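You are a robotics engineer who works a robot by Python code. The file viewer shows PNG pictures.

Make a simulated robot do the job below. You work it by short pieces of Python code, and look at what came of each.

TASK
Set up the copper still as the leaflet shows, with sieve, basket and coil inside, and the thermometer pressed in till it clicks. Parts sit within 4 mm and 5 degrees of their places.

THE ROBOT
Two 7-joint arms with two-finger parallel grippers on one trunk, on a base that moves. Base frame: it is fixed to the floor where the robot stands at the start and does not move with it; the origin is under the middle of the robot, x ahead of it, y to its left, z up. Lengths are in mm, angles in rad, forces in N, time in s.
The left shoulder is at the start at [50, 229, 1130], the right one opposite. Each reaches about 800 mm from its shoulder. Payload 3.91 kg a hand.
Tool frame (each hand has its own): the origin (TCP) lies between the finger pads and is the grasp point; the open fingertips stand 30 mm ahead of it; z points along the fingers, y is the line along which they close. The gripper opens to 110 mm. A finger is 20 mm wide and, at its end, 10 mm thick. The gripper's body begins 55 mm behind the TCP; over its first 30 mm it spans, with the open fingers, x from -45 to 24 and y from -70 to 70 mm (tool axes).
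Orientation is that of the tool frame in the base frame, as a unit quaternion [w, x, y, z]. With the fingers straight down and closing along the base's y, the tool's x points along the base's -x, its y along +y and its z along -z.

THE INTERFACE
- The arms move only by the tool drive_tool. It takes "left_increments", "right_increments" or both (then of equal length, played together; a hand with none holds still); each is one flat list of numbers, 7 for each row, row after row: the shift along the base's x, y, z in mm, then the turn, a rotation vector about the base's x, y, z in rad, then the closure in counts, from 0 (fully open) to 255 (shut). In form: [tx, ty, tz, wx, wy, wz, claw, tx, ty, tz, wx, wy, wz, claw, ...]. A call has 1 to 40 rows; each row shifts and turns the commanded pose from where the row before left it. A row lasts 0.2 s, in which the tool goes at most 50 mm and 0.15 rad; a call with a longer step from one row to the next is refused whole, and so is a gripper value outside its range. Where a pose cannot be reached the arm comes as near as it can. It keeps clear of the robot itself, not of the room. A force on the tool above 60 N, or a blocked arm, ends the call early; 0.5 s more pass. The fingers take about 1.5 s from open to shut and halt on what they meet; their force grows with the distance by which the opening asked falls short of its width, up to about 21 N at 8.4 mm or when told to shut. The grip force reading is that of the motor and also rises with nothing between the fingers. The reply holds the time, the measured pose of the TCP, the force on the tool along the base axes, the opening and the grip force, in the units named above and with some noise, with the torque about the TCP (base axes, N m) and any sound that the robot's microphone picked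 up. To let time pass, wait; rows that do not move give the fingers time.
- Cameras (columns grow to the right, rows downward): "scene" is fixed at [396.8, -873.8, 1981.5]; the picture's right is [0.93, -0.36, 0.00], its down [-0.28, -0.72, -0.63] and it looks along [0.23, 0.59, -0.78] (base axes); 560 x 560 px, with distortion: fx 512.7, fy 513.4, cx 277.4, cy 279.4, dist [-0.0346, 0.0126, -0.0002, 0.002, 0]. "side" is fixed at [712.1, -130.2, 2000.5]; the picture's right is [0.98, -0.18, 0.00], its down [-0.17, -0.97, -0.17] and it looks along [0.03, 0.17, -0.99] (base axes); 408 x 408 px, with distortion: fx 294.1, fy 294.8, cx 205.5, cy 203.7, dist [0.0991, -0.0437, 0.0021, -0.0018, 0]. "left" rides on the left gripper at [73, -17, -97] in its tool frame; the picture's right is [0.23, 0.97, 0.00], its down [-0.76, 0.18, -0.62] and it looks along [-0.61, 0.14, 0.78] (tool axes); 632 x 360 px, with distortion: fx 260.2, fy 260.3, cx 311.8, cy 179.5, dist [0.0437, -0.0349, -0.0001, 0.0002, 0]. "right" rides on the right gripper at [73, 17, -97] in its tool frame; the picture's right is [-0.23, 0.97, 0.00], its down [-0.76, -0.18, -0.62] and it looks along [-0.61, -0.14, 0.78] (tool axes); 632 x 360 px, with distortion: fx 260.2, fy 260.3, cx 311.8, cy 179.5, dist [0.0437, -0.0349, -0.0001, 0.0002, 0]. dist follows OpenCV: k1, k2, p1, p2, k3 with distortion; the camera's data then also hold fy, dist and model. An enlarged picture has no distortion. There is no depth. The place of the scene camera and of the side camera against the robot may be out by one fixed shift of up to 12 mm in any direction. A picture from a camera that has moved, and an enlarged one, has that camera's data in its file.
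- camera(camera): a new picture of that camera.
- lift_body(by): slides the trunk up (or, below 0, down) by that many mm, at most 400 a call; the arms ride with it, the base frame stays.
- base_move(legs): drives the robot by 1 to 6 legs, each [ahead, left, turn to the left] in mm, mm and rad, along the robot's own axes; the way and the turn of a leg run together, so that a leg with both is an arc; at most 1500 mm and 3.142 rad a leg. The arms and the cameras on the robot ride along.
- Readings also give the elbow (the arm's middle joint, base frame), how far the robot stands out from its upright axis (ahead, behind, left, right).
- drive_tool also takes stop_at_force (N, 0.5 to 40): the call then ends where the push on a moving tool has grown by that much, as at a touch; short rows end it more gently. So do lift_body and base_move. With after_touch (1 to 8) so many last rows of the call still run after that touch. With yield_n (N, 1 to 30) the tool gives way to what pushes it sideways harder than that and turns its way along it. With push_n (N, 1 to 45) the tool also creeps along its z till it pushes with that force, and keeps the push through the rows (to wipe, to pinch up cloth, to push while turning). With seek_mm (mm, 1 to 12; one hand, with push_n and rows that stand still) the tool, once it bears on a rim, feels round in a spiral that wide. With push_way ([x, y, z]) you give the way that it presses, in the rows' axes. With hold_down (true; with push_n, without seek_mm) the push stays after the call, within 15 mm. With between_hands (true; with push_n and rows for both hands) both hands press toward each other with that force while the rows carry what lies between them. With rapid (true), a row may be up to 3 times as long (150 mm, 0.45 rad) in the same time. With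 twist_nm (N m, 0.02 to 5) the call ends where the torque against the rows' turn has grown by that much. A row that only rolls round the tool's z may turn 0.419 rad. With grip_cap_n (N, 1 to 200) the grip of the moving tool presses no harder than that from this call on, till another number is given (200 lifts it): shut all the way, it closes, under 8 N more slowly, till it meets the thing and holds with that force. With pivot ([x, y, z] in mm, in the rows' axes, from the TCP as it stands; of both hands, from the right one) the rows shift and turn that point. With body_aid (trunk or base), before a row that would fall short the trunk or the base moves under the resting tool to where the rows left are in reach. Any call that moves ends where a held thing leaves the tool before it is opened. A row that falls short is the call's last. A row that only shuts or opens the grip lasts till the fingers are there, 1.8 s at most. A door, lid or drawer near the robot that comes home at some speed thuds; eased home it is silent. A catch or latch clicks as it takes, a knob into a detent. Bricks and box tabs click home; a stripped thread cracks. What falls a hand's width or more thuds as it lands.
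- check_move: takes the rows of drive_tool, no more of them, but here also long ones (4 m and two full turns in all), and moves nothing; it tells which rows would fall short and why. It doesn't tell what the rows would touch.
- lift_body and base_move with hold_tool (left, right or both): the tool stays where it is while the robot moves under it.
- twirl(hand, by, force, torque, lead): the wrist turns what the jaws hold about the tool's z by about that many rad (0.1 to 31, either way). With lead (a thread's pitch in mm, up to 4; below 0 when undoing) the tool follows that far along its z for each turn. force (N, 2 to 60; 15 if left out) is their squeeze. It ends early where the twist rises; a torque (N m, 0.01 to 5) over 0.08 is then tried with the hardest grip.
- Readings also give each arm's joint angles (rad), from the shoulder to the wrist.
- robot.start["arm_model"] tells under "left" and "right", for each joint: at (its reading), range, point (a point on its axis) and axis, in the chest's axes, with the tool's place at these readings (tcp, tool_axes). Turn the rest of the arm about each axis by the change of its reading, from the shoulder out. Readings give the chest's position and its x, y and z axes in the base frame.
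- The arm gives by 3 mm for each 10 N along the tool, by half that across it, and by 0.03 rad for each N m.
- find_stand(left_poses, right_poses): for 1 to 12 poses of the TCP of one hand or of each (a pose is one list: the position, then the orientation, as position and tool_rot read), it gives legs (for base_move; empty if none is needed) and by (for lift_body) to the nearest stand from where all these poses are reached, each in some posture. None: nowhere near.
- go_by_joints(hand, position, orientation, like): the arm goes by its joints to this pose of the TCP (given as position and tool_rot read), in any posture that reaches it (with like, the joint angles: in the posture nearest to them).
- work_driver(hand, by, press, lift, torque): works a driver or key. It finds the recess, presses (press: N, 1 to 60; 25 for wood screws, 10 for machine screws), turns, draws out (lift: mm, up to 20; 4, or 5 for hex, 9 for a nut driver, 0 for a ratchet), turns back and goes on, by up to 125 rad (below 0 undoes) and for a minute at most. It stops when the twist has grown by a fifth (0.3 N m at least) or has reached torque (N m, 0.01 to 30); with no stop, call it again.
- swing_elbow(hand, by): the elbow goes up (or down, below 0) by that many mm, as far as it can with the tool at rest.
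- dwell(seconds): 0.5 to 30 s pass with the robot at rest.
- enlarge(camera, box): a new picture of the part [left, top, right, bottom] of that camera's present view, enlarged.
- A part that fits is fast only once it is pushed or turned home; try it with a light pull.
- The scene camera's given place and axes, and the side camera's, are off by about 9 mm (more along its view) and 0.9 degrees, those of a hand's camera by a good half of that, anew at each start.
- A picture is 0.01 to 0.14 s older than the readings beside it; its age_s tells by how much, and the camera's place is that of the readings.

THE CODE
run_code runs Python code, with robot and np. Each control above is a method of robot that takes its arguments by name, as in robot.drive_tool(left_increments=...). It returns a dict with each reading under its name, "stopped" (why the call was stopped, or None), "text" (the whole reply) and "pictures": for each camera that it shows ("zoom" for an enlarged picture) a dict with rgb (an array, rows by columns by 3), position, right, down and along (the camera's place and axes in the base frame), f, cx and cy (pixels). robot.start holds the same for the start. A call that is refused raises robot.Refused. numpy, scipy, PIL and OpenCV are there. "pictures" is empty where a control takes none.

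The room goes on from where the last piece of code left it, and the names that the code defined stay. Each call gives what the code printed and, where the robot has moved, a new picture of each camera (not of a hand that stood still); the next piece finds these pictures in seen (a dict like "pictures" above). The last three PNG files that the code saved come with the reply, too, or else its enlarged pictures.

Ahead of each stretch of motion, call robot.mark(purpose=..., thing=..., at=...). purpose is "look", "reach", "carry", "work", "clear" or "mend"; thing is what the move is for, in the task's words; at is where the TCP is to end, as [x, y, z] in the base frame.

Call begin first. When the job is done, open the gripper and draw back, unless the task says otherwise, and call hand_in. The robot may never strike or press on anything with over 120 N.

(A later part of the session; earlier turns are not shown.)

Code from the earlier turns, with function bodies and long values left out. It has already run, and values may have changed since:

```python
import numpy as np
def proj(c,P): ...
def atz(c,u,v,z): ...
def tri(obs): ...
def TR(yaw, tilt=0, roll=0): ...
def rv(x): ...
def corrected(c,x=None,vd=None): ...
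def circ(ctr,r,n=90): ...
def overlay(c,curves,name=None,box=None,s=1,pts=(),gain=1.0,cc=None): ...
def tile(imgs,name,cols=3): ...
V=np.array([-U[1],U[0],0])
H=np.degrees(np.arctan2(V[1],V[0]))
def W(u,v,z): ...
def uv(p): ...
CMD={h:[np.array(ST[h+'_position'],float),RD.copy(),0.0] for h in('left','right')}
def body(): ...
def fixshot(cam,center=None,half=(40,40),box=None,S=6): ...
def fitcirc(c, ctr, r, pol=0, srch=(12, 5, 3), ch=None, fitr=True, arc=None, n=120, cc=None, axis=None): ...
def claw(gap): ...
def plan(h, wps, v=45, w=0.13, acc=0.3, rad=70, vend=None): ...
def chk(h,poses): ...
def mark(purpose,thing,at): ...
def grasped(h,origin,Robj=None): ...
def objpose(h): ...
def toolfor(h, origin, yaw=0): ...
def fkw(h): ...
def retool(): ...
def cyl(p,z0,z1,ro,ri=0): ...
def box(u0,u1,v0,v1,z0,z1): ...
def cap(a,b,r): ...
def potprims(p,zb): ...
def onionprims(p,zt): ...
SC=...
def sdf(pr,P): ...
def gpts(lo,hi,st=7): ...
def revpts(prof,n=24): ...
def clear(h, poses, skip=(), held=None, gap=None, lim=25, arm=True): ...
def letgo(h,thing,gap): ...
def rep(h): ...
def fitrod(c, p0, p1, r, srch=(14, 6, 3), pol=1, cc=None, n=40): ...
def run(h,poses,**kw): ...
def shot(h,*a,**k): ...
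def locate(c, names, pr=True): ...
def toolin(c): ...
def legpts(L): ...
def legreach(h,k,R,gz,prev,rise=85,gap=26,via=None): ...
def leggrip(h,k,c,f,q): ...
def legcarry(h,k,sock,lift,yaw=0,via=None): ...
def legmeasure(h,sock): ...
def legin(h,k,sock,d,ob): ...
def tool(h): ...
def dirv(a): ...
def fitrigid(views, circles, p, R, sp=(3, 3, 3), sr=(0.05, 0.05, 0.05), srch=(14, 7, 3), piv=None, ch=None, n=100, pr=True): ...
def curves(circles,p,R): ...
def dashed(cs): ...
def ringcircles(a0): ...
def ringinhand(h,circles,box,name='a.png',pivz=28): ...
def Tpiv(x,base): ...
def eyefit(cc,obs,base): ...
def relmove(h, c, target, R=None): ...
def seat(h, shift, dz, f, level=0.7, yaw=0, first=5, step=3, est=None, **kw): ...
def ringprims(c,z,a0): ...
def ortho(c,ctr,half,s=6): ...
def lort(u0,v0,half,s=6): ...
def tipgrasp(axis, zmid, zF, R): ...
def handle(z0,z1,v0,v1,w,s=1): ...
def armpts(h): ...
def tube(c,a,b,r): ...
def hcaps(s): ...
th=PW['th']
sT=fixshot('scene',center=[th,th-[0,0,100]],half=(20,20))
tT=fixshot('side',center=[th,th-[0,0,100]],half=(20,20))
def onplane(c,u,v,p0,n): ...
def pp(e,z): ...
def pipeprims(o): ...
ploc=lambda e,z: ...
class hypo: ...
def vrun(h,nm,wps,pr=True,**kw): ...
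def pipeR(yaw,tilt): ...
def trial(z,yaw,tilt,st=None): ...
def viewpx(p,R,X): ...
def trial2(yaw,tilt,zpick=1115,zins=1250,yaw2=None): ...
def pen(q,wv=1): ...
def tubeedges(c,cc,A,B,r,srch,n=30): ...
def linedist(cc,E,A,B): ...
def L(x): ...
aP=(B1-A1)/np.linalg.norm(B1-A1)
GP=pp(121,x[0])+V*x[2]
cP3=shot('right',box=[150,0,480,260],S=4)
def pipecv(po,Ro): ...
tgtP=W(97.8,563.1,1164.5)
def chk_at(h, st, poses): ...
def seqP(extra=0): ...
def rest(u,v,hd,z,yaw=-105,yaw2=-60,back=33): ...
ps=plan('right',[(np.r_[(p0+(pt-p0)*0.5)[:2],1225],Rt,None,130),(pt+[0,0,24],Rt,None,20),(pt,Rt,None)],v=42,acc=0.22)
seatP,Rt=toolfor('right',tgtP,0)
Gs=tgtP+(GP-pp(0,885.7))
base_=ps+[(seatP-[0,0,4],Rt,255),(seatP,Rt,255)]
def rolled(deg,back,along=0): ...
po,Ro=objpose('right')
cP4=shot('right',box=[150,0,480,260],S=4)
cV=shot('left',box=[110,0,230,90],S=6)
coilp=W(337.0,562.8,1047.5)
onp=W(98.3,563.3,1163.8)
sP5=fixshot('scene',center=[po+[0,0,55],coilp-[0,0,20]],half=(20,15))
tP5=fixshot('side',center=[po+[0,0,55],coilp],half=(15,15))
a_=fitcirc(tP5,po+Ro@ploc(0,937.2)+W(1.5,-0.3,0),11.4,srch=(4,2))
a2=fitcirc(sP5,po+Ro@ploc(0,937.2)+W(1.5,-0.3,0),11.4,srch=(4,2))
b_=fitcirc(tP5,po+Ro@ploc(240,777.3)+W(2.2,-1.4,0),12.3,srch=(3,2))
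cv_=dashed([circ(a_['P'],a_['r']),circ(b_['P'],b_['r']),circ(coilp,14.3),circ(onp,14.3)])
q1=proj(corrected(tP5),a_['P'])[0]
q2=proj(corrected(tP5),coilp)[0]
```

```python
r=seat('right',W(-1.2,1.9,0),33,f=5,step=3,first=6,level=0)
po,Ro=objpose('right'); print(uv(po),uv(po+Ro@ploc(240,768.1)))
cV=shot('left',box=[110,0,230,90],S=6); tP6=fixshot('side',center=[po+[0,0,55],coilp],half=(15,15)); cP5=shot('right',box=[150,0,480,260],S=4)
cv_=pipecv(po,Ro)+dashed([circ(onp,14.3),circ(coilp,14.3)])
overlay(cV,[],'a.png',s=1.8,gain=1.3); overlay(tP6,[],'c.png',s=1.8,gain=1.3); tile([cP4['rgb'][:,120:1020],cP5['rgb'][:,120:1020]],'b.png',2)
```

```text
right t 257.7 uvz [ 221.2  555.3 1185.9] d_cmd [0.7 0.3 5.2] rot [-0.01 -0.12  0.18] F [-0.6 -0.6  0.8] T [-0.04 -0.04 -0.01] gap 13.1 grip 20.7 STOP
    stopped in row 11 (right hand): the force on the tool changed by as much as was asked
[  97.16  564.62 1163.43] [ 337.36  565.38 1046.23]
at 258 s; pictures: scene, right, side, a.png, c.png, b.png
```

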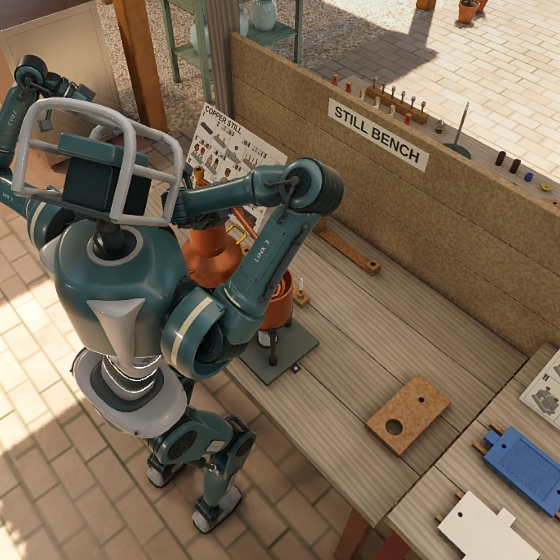

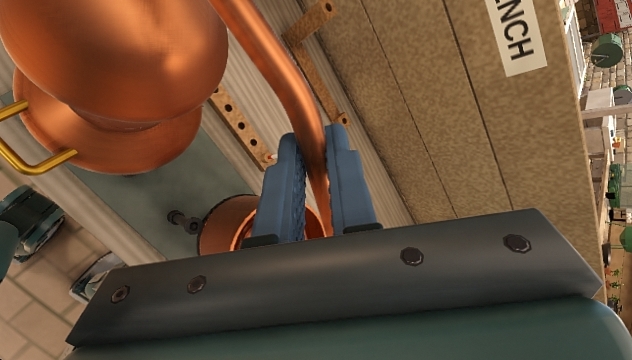

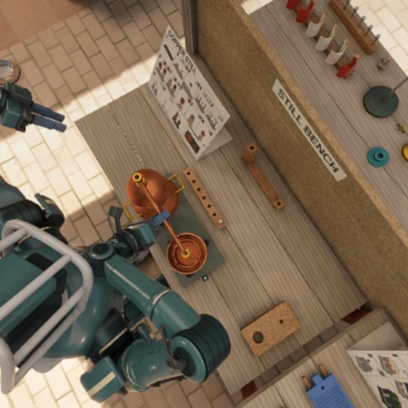

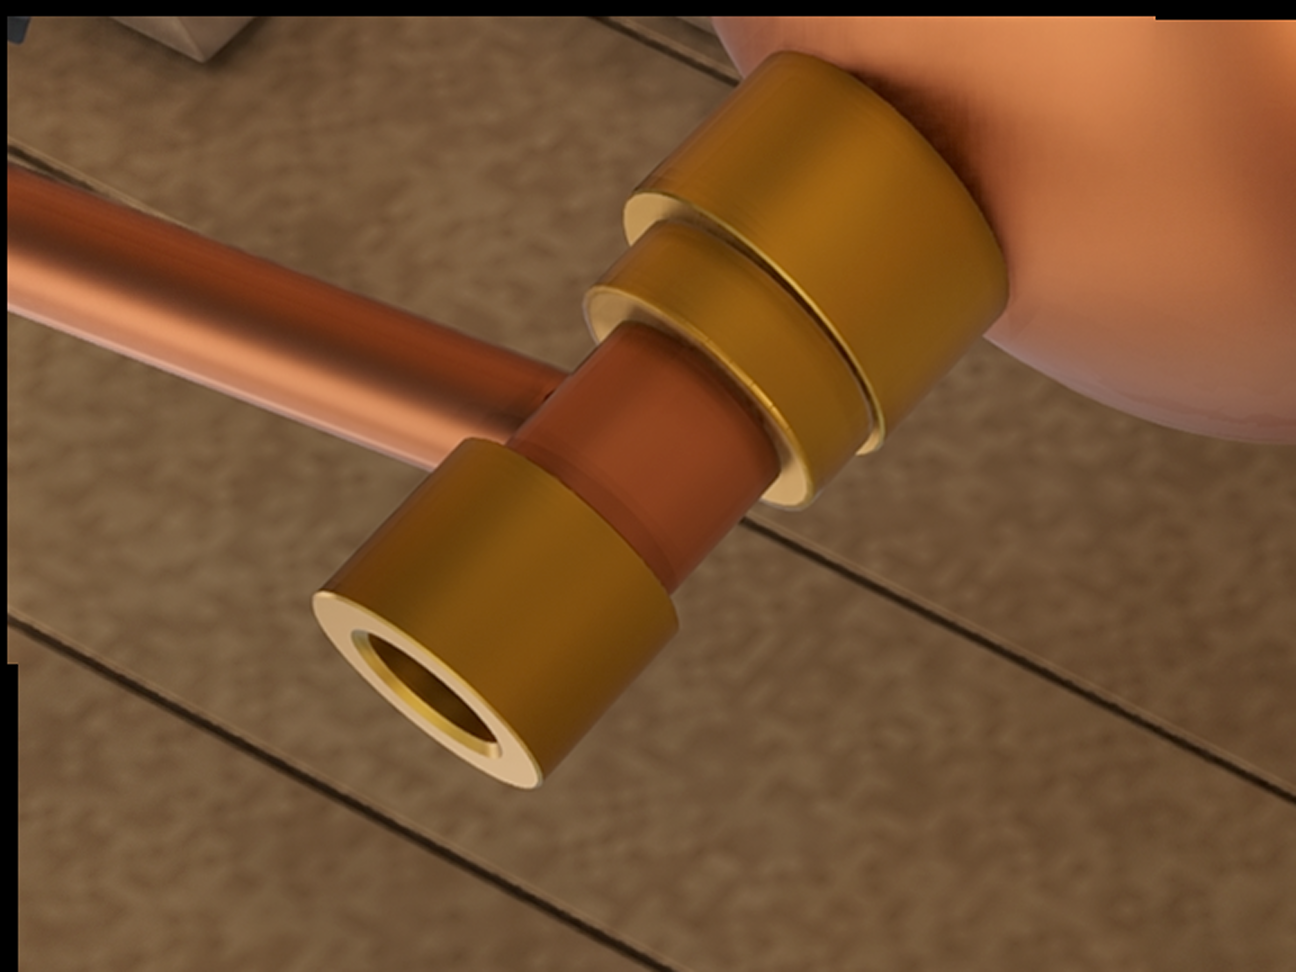

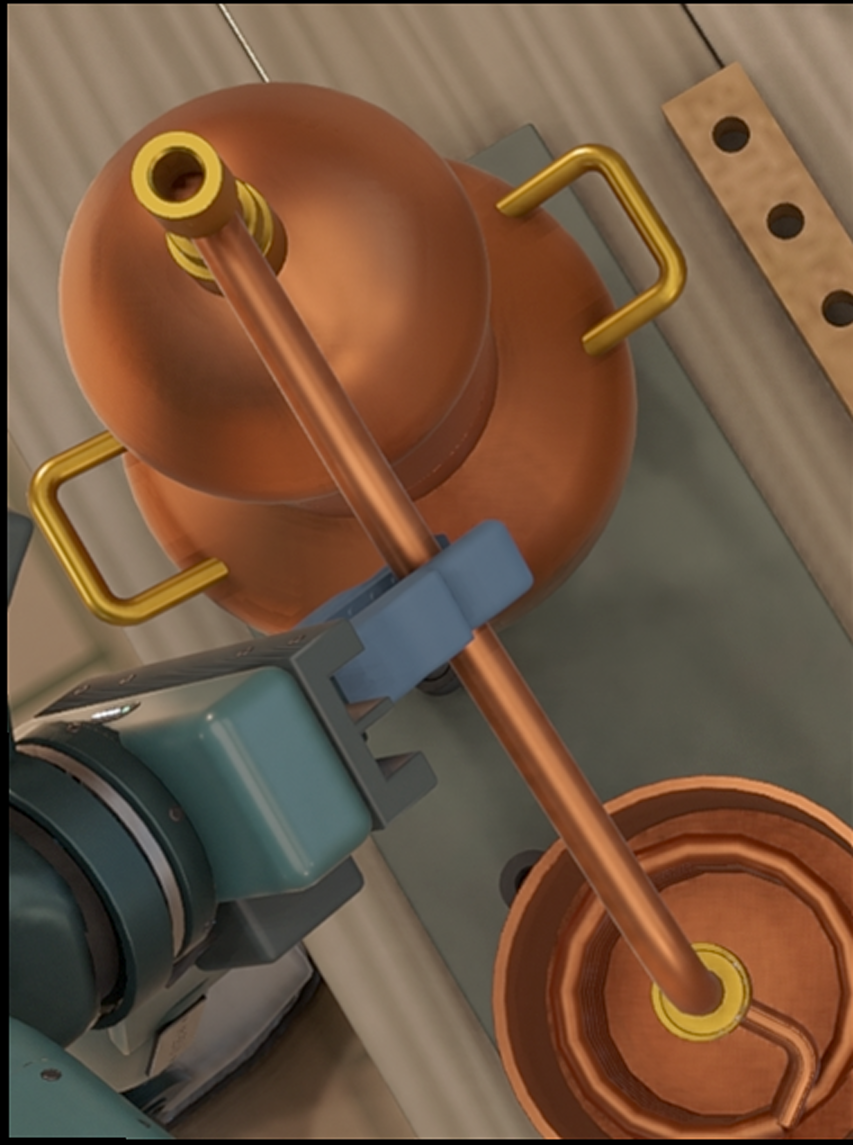

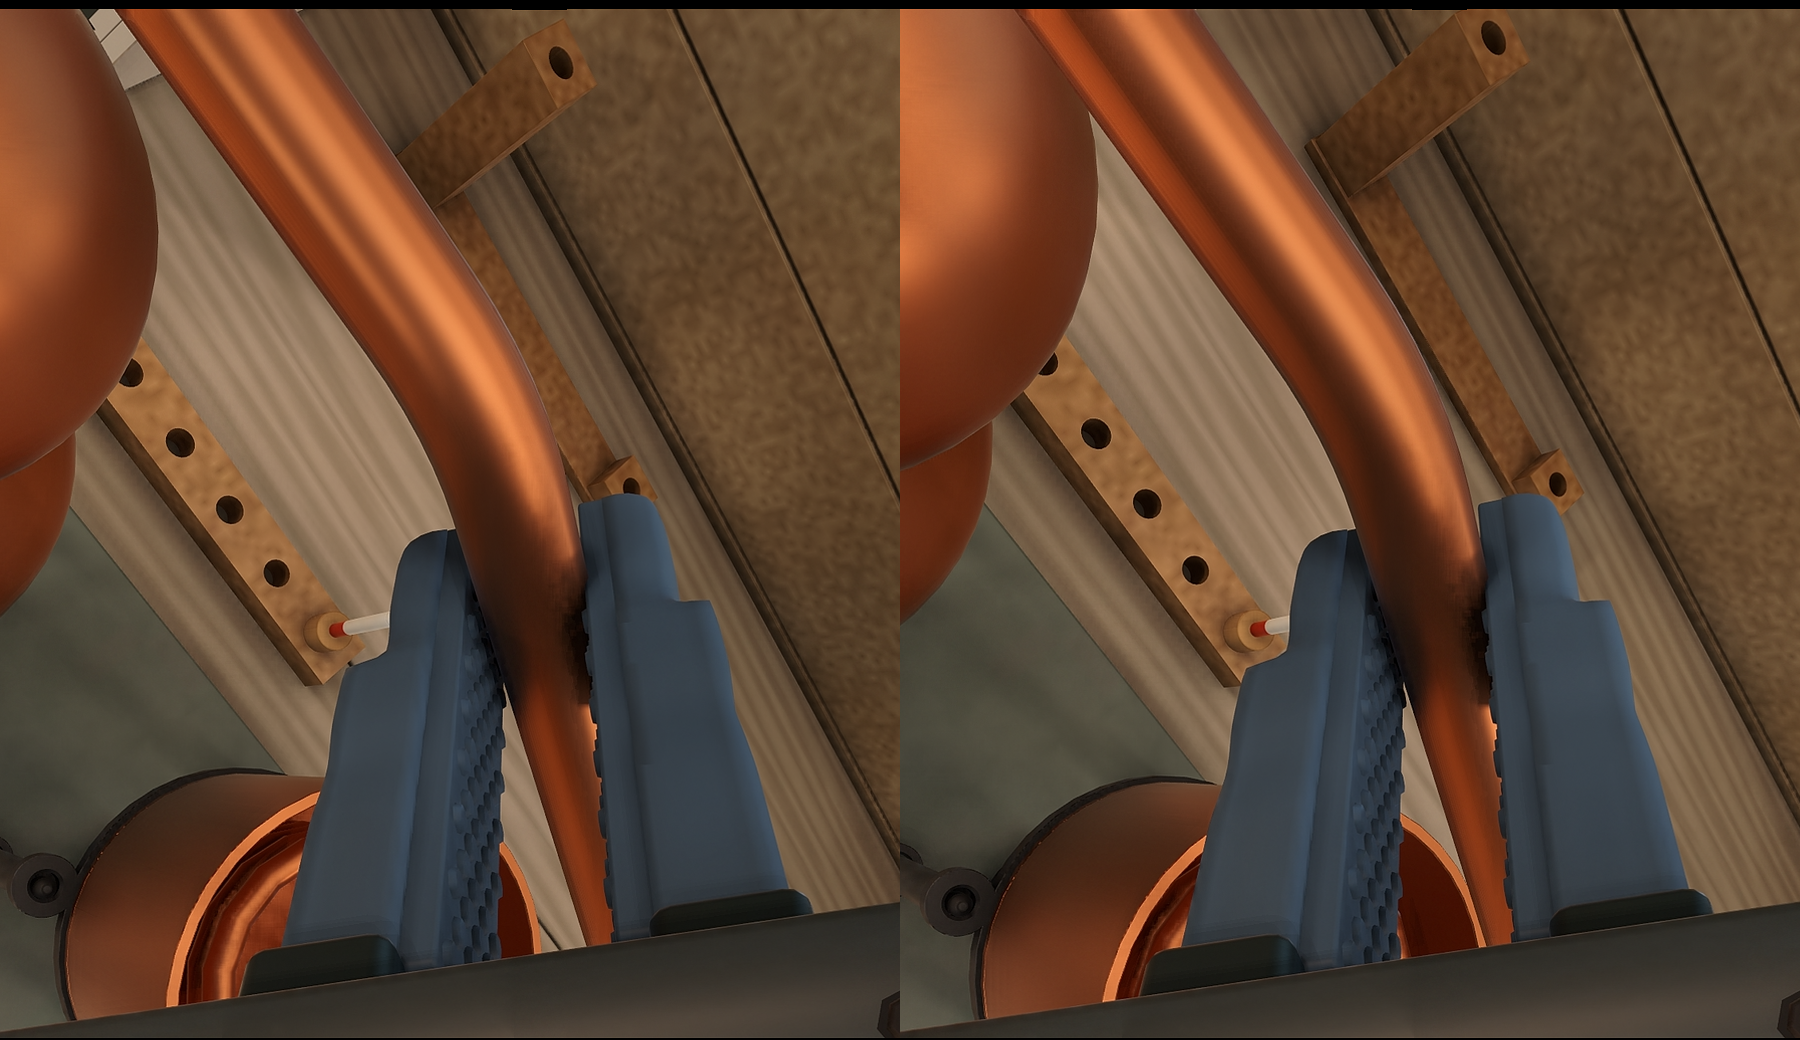

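```python
r=letgo('right','pipe',48)
pipeo=W(97.9,564.3,1163.8); SC['pipe']=pipeprims(pipeo)
p0,Rt,_=CMD['right']; Gs=p0+Rt[:,2]*12
def rolled(deg,back,along=0):
    R=rv(-aP*np.radians(deg))@Rt; return (Gs-R[:,2]*(12+back)+aP*along,R,claw(48),18)
RT=TR(H-105); preT=np.r_[th[:2],893]
psT=plan('right',[rolled(12,18,10),rolled(26,48,28),(W(290,640,1215),None,None,60),(np.r_[(th+V*10)[:2],1040],RT,None,90),(preT,RT,claw(30))])
clear('right',psT,lim=45); print(chk('right',psT+[(np.r_[th[:2],810],RT,claw(26))])); print([tuple(uv(x[0]).round().astype(int).tolist()) for x in psT])
cV=shot('left',box=[110,0,230,90],S=6); overlay(cV,[],'a.png',s=1.5,gain=1.3)
```

```text
right t 258.5 uvz [ 221.2  555.2 1185.8] d_cmd [ 0.7  0.2 -0.1] rot [-0.01 -0.12  0.18] F [0.5 0.2 0.3] T [-0.04  0.03  0.03] gap 48.3 grip 0.1 
clear: fing-pipe 9.9@0.18, fing-th 16.5@1.0, wrist-cond 74.0@1.0, fore-cond 77.9@1.0
   rows 16 q end [ 1.58  0.35 -1.99  1.45 -1.51  1.15 -0.1 ] q7 -0.11 1.0 elbow [ 544.  618. 1203.]
every row is in reach
[(224, 553, 1188), (228, 550, 1192), (238, 546, 1199), (251, 542, 1209), (265, 552, 1217), (277, 594, 1216), (287, 634, 1204), (291, 664, 1174), (292, 687, 1136), (292, 708, 1098), (293, 725, 1058), (293, 735, 1015), (294, 738, 972), (294, 736, 932), (294, 734, 906), (294, 733, 893)]
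at 259 s; pictures: scene, right, side, a.png
```

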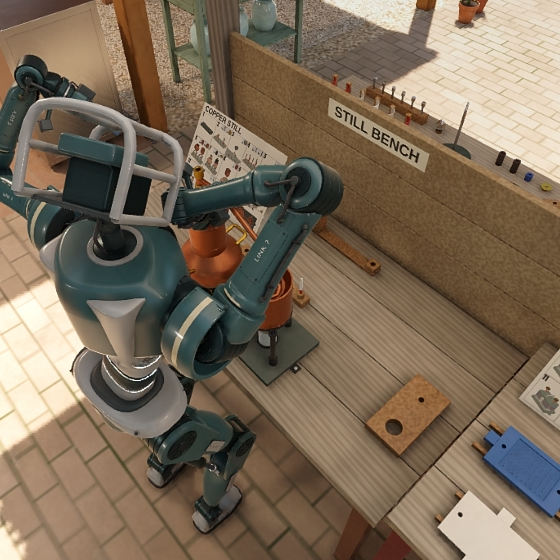

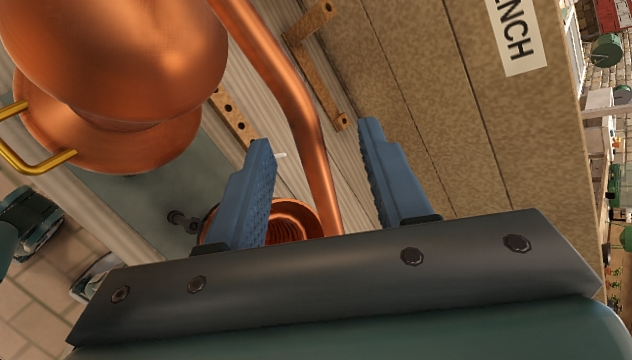

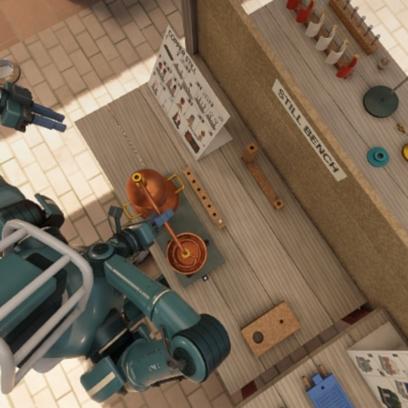

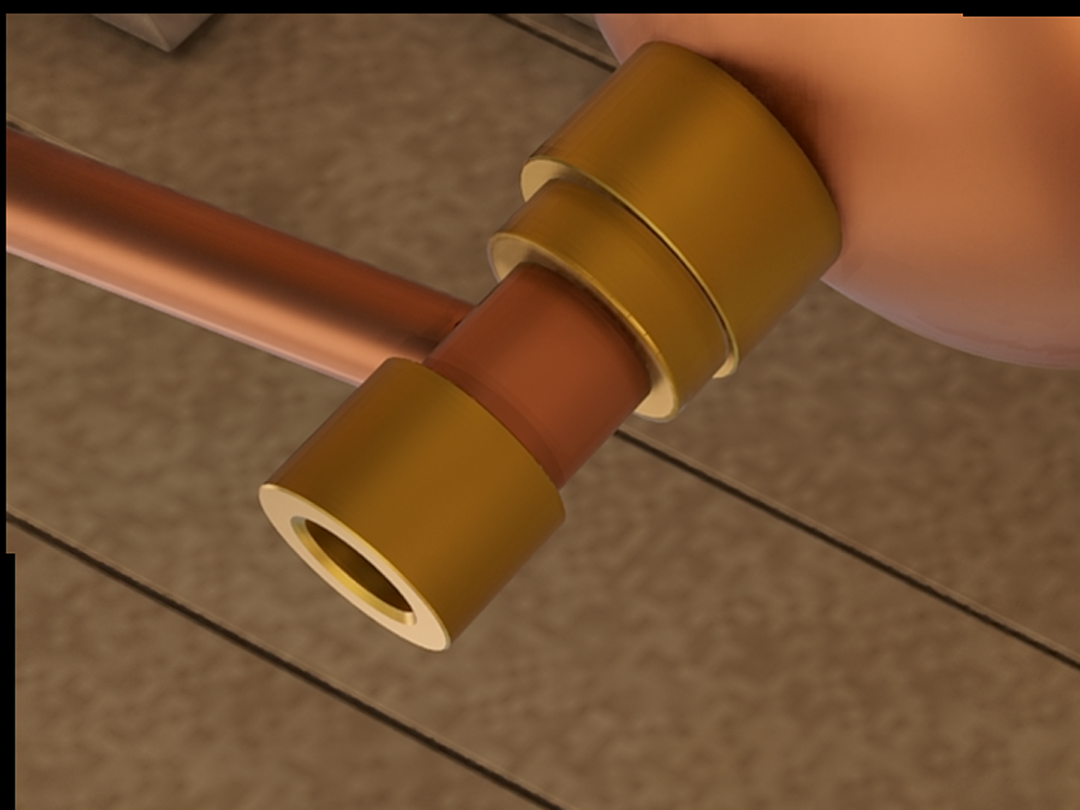

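```python
psT=plan('right',[rolled(13,19,10),rolled(30,60,28),(W(292,640,1232),None,None,55),(np.r_[(th+V*10)[:2],1040],RT,None,90),(preT,RT,claw(30))])
clear('right',psT,lim=45); t=chk('right',psT); print(t)
if t.startswith('every'):
    mark('reach','thermometer',np.r_[th[:2],810])
    r=run('right',psT); body()
    cT=shot('right',center=[th,th-[0,0,90]],half=(55,40),S=6)
    cv_=dashed([circ(th-[0,0,2],4),circ(np.r_[th[:2],779.3],10.5),circ(np.r_[th[:2],779.3],4),circ(np.r_[th[:2],763],10.5)])
    overlay(cT,cv_,'a.png',s=1.3,gain=1.3)
    cV=shot('left',box=[110,0,230,90],S=6); sF=fixshot('scene',center=[pipeo+[0,0,55],coilp-[0,0,20]],half=(20,15)); tF=fixshot('side',center=[pipeo+[0,0,55],coilp],half=(15,15))
    overlay(sF,pipecv(pipeo,np.eye(3)),'b.png',s=1.6,gain=1.3)
    clear('right',[(np.r_[th[:2],810],RT,claw(26))],lim=45)
```

```text
clear: fing-th 16.5@1.0, fing-pipe 16.8@0.06, wrist-cond 74.0@1.0, fore-cond 77.7@1.0
   rows 17 q end [ 1.57  0.35 -1.99  1.45 -1.52  1.16 -0.1 ] q7 -0.11 1.0 elbow [ 544.  618. 1202.]
every row is in reach
right t 262.4 uvz [293.9 734.1 894.8] d_cmd [0.2 0.7 1.8] rot [-0.26  0.25  0.07] F [-0.1  0.3  0.4] T [ 0.03 -0.    0.01] gap 30.3 grip 0.0 
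base uv [272.9 231.1] hd 7.6 chest z 1212.9 elbows [-259.  186. 1178.] [ 543.  617. 1199.] qL [2.543, 1.777, -1.559, 2.133, -0.977, 1.726, -2.67] qR [1.552, 0.36, -1.957, 1.44, -1.531, 1.176, -0.103]
clear: fing-th 3.4@1.0, body-th 16.0@1.0, fing-rack 18.0@1.0, fore-cond 33.9@1.0, body-ringB 36.0@0.8, fing-table 39.7@1.0, body-l5 40.6@0.8, fore-coil 47.4@1.0, wrist-cond 55.2@1.0, wrist-coil 70.7@1.0, fore-pipe 76.8@1.0
   rows 1 q end [ 1.39  0.29 -2.01  1.28 -1.61  1.05 -0.14] q7 -0.14 -0.14 elbow [ 525.  614. 1150.]
at 262 s; pictures: scene, right, side, a.png, b.png
```

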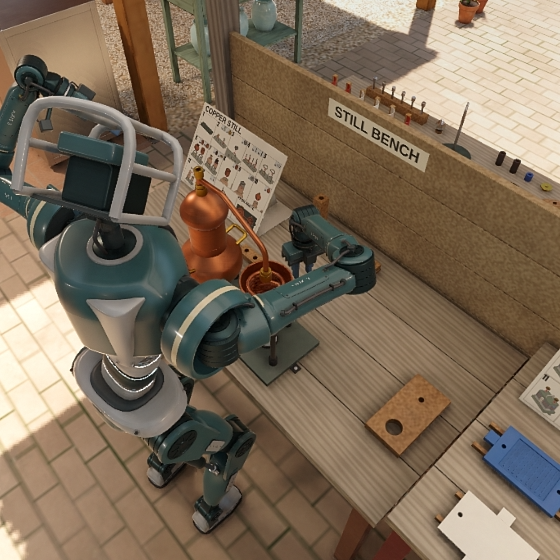

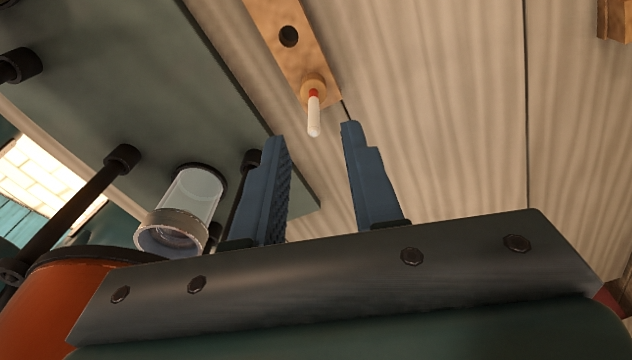

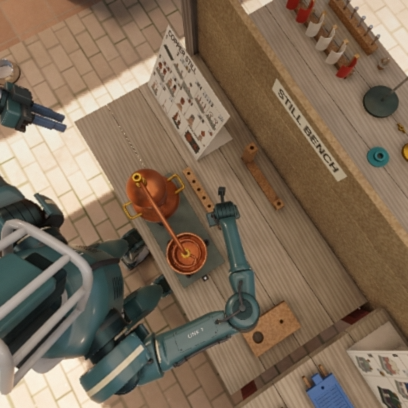

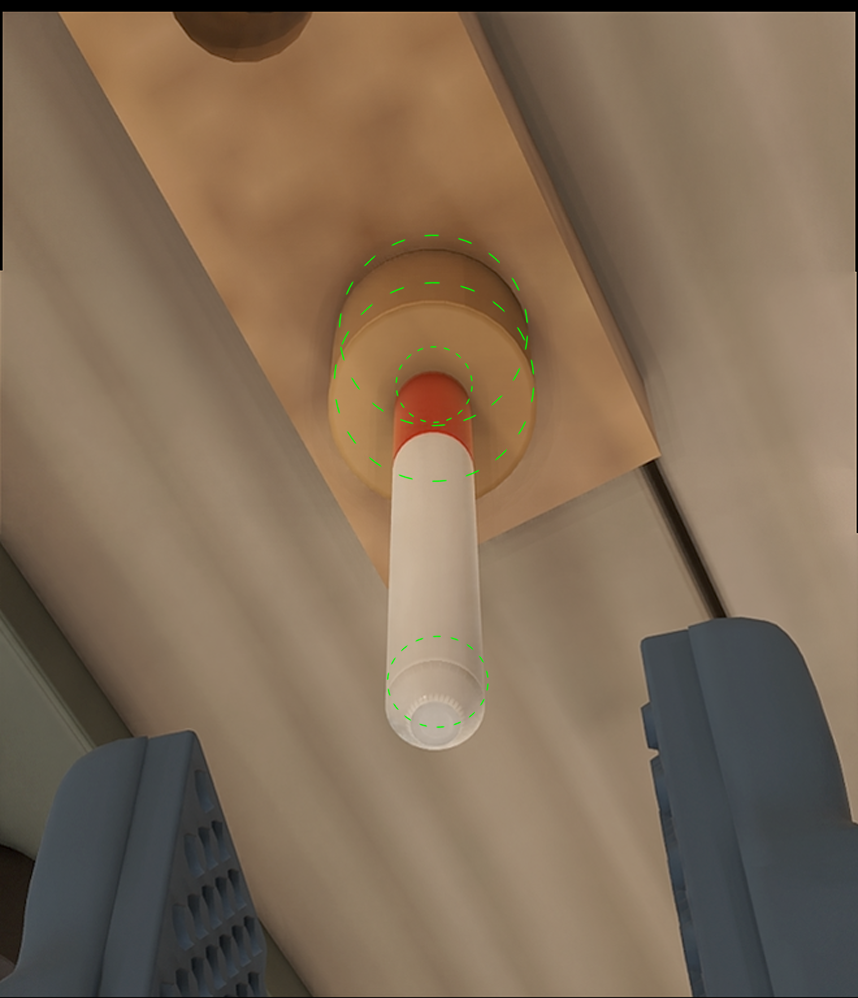

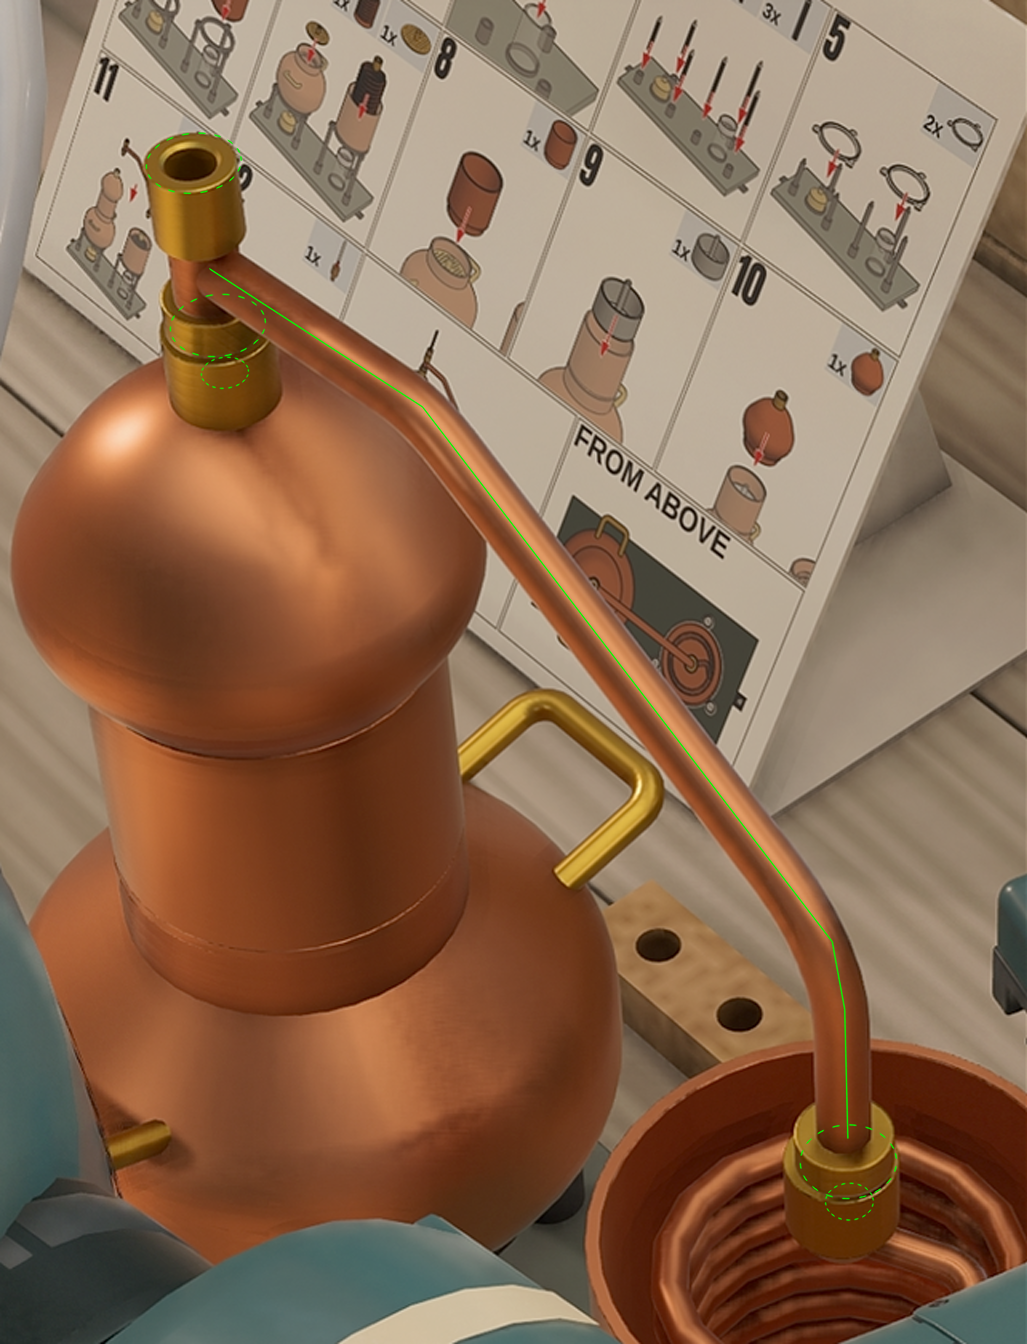

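```python
for z in (778.5,779.5,780.5,781.5):
    o=[]
    for c,p_,s_ in ((cT,th+W(2.2,-0.5,0),(8,4,2)),(sT,th,(3,2)),(tT,th,(3,2))):
        f=fitcirc(c,np.r_[p_[:2],z],10.8,srch=s_,arc=[(-130,130)]); o.append((uv(f['P'])[:2].round(1).tolist(),round(float(f['r']),1),round(f['inl'],2)))
    print(z,o)
cc=corrected(cT); print('tip',[uv(atz(cc,435/1.3,722/1.3,z)).round(1) for z in (848,850)], uv(tri([(cc,435/1.3,722/1.3),(corrected(sT),(1446-990)/1.6,349/1.6)])[0]))
```

```text
778.5 [([295.7, 732.1], 10.9, 0.81), ([292.9, 734.4], 11.0, 0.97), ([294.0, 732.8], 10.7, 0.95)]
779.5 [([295.4, 732.3], 10.9, 0.8), ([293.5, 733.8], 11.0, 0.98), ([294.0, 732.6], 10.7, 0.95)]
780.5 [([295.1, 732.4], 10.9, 0.78), ([294.0, 733.3], 11.0, 0.95), ([294.1, 732.6], 10.7, 0.97)]
781.5 [([294.8, 732.6], 10.9, 0.72), ([294.5, 732.7], 11.0, 0.98), ([294.2, 732.5], 10.7, 0.95)]
tip [array([295.8, 732.1, 848. ]), array([294.9, 732.6, 850. ])] [294.9  732.45 849.77]
at 262 s; pictures: none, as the robot has not moved
```

```python
thc=W(294.7,732.6,781.5)
g=relmove('right',cT,np.r_[thc[:2],812.7],RT)
ps=plan('right',[(np.r_[g[0][:2],872],g[1],None,10),(g[0],g[1],claw(22))],v=28); ps.append((g[0],g[1],255))
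mark('reach','thermometer',g[0])
r=run('right',ps,grip_cap_n=14,settle=1); body()
cT2=shot('right',box=[255,60,375,235],S=6)
cv_=dashed([circ(thc+[0,0,66],4),circ(thc,10.9),circ(thc,4),circ(thc-[0,0,18],10.9)])
overlay(cT2,cv_,'a.png',s=1.2,gain=1.3)
sT2=fixshot('scene',center=[thc],half=(20,20)); overlay(sT2,cv_,'b.png',s=2,gain=1.3)
```

```text
right t 265.2 uvz [294.  730.7 812.4] d_cmd [-0.4 -1.4  1.1] rot [0.16 0.49 0.17] F [-0.5  0.8  0.2] T [0.03 0.04 0.01] gap 7.3 grip 16.8 
base uv [272.9 231.1] hd 7.6 chest z 1212.9 elbows [-259.  186. 1178.] [ 531.  615. 1150.] qL [2.543, 1.777, -1.559, 2.133, -0.977, 1.726, -2.67] qR [1.393, 0.3, -2.005, 1.304, -1.621, 1.052, -0.122]
at 265 s; pictures: scene, right, side, a.png, b.png
```

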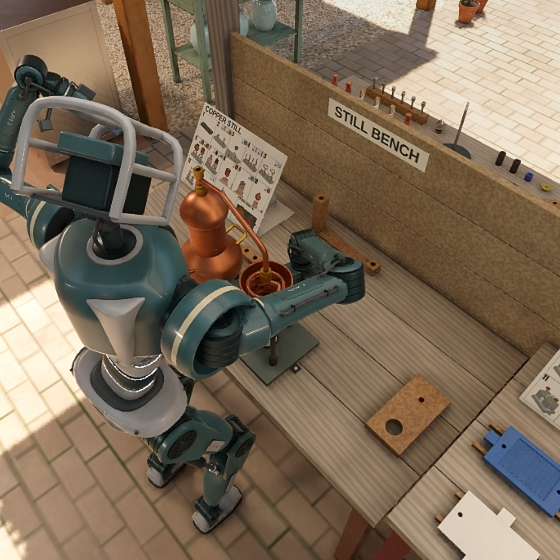

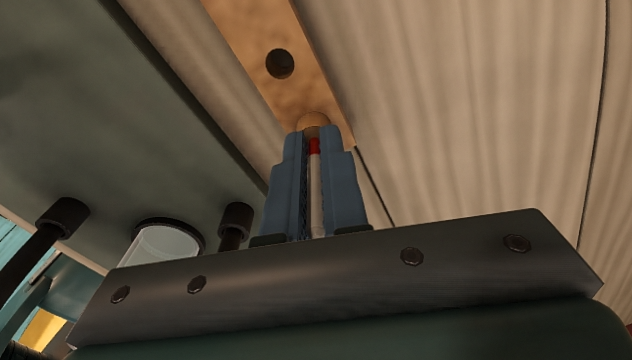

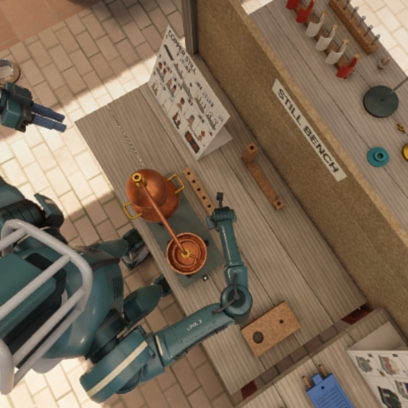

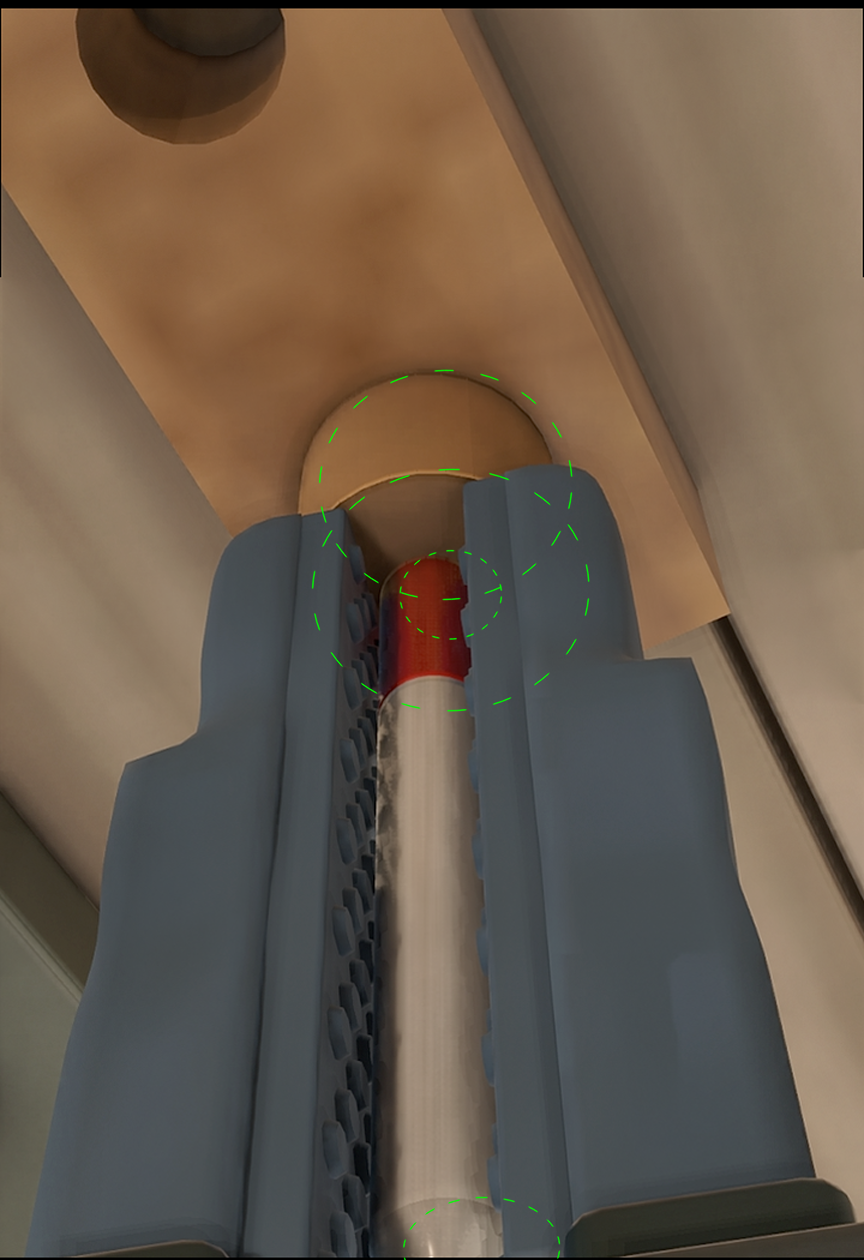

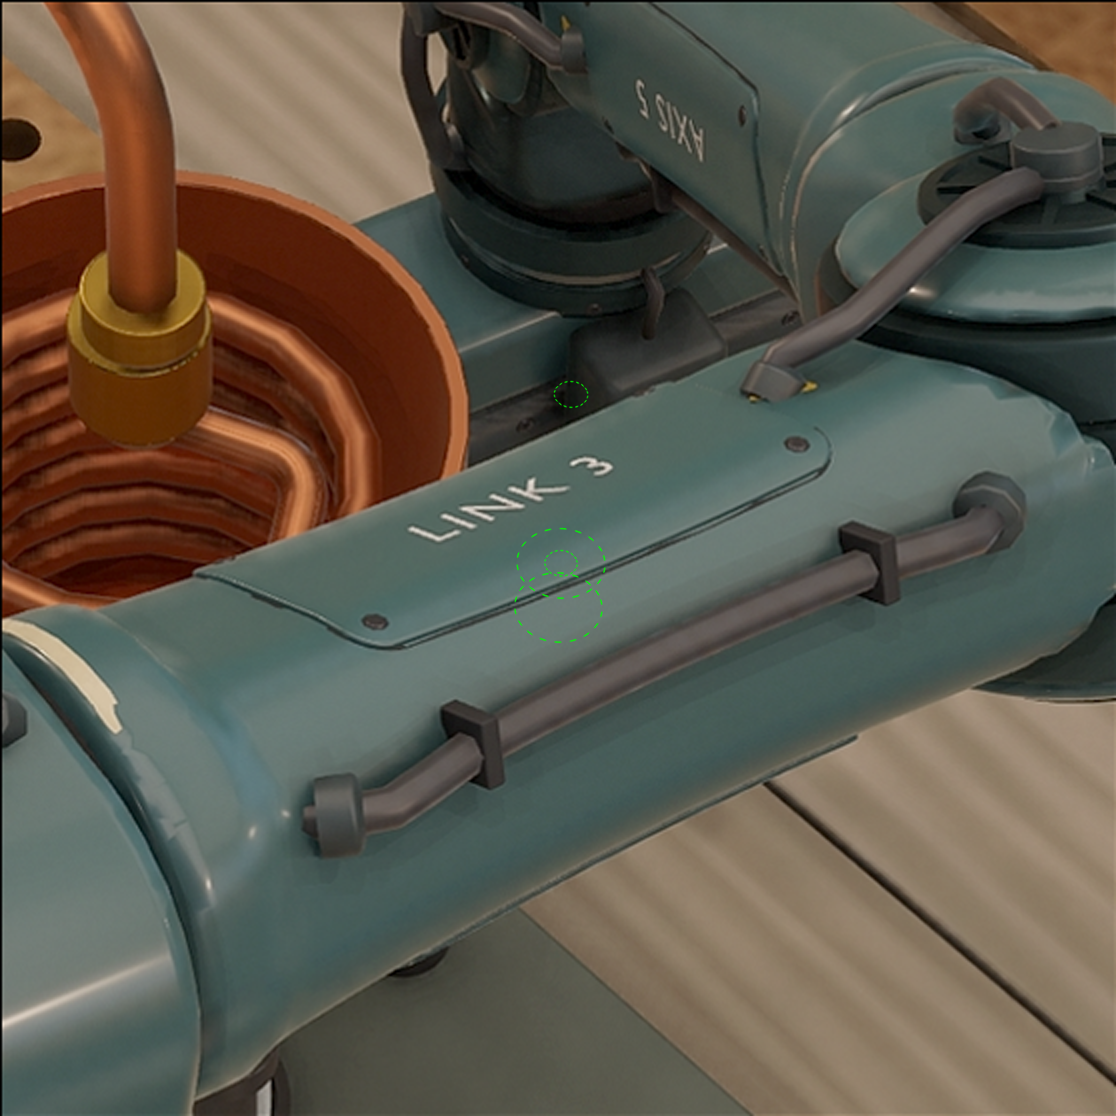

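```python
sk0=pipeo+[0,0,51.5]
for z in (1213.5,1214.5,1215.5):
    o=[]
    for c in (sF,tF):
        f=fitcirc(c,np.r_[sk0[:2],z],11.4,srch=(5,3,2)); o.append((uv(f['P'])[:2].round(1).tolist(),round(float(f['r']),1),round(f['inl'],2)))
    print(z,o)
f=fitcirc(cT2,thc+W(0,-1.4,0),10.9,srch=(6,3,2),arc=[(-28,28)],fitr=False); print('cork',uv(f['P']),f['inl'])
pt,Rt=tool('right'); o_=Rt.T@(f['P']-pt); print(o_); o_[1]=0
ax=Rt.T@np.array([0,0,1.]); print(ax); ax[1]=0; ax/=np.linalg.norm(ax); ax=Rt@ax
grasped('right',pt+Rt@o_,rv(np.cross([0,0,1],ax))); SC.pop('th',None)
sock=W(98.6,563.9,1215.0)
thpts=np.concatenate([circ([0,0,z],r_,8) for z,r_ in ((0,11),(-18,11),(-30,6),(-42,5))])
ptH,RtH=toolfor('right',sock+[0,0,18+33],-12)
p0,R0,_=CMD['right']
psH=plan('right',[(p0+[0,0,50],R0,None,18),(W(262,742,1060),None,None,90),(W(170,665,1300),None,None,70),(ptH+[0,0,20],RtH,None,17),(ptH,RtH,None)],acc=0.22)
clear('right',psH,held=thpts,gap=8,lim=40); print(chk('right',psH+[(ptH-[0,0,42],RtH,255)])); print([tuple(uv(x[0]).round().astype(int).tolist()) for x in psH])
```

```text
1213.5 [([95.3, 565.0], 11.6, 0.78), ([96.8, 562.5], 11.4, 1.0)]
1214.5 [([96.4, 564.4], 11.6, 0.78), ([97.1, 562.6], 11.3, 1.0)]
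1215.5 [([97.5, 563.7], 11.6, 0.78), ([97.5, 562.7], 11.3, 1.0)]
cork [294.24 731.03 781.5 ] 0.8888888888888888
[-0.17 -0.14 30.73]
[ 0.  0. -1.]
in tool [-0.17 -0.   30.73]
clear: held-rack -8.5@0.0, held-table 8.1@0.0, held-pipe 8.7@1.0, fing-rack 29.1@0.0, body-ringB 34.6@0.0, fore-cond 37.1@0.0, body-l5 39.2@0.0, fore-coil 49.7@0.0, wrist-cond 53.0@0.0, wrist-coil 68.6@0.0
   rows 18 q end [ 2.26 -0.19 -1.5   1.09 -0.93  1.8   0.41] q7 -0.12 0.41 elbow [ 387.  531. 1405.]
every row is in reach
[(294, 732, 821), (294, 732, 841), (293, 733, 870), (287, 735, 909), (279, 737, 954), (272, 738, 998), (262, 736, 1041), (250, 730, 1084), (237, 721, 1126), (221, 708, 1166), (206, 695, 1206), (191, 682, 1246), (172, 663, 1282), (148, 633, 1303), (125, 601, 1311), (108, 577, 1315), (99, 564, 1307), (99, 564, 1297)]
at 265 s; pictures: scene, side
```

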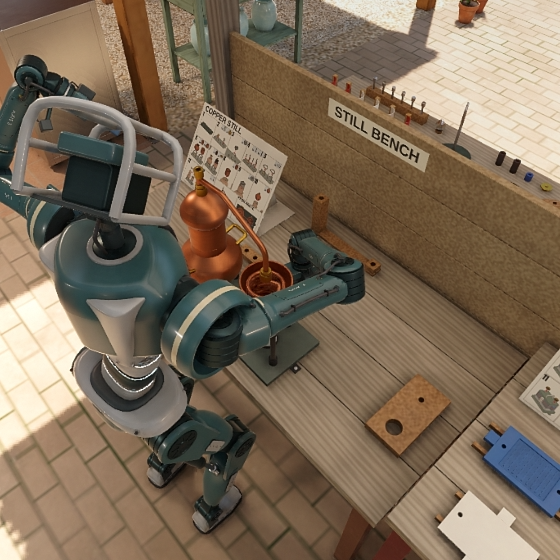

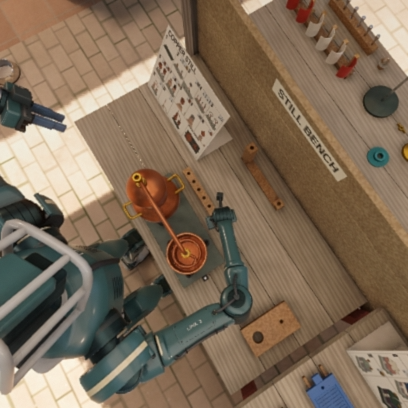

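```python
sock=W(97.6,563.2,1215.6)
ptH,RtH=toolfor('right',sock+[0,0,18+33],-12)
psH=plan('right',[(p0+[0,0,50],R0,None,18),(W(262,742,1060),None,None,90),(W(170,665,1300),None,None,70),(ptH+[0,0,20],RtH,None,17),(ptH,RtH,None)],acc=0.22)
mark('carry','thermometer',ptH)
r=run('right',psH); body()
po,Ro=objpose('right'); print(uv(po),uv(Ro[:,2]))
cT3=shot('right',box=[255,60,375,235],S=6); cV=shot('left',box=[85,20,205,120],S=6)
sT3=fixshot('scene',center=[po,sock],half=(20,20))
def thcv(po,Ro): return dashed([po+circ([0,0,z],r_)@Ro.T for z,r_ in ((0,10.9),(-18,10.9),(-38,5))]+[circ(sock,11.5),circ(sock,6.5)])
overlay(cT3,thcv(po,Ro),'a.png',s=2,gain=1.3,box=[100,0,620,520]); overlay(cV,thcv(po,Ro),'b.png',s=1.8,gain=1.3); overlay(sT3,thcv(po,Ro),'c.png',s=2,gain=1.3)
```

```text
right t 269.3 uvz [  97.4  561.3 1298.3] d_cmd [-0.2 -2.   1. ] rot [-0.03  0.16  0.  ] F [-0.8  0.7 -0.8] T [-0.01 -0.02 -0.01] gap 7.3 grip 16.6 
base uv [273.  231.2] hd 7.6 chest z 1209.3 elbows [-264.  187. 1174.] [ 385.  526. 1405.] qL [2.545, 1.77, -1.555, 2.126, -0.974, 1.73, -2.667] qR [2.276, -0.201, -1.503, 1.065, -0.916, 1.808, 0.403]
[  97.41  561.63 1267.46] [0. 0. 1.]
at 269 s; pictures: scene, right, side, a.png, b.png, c.png
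```

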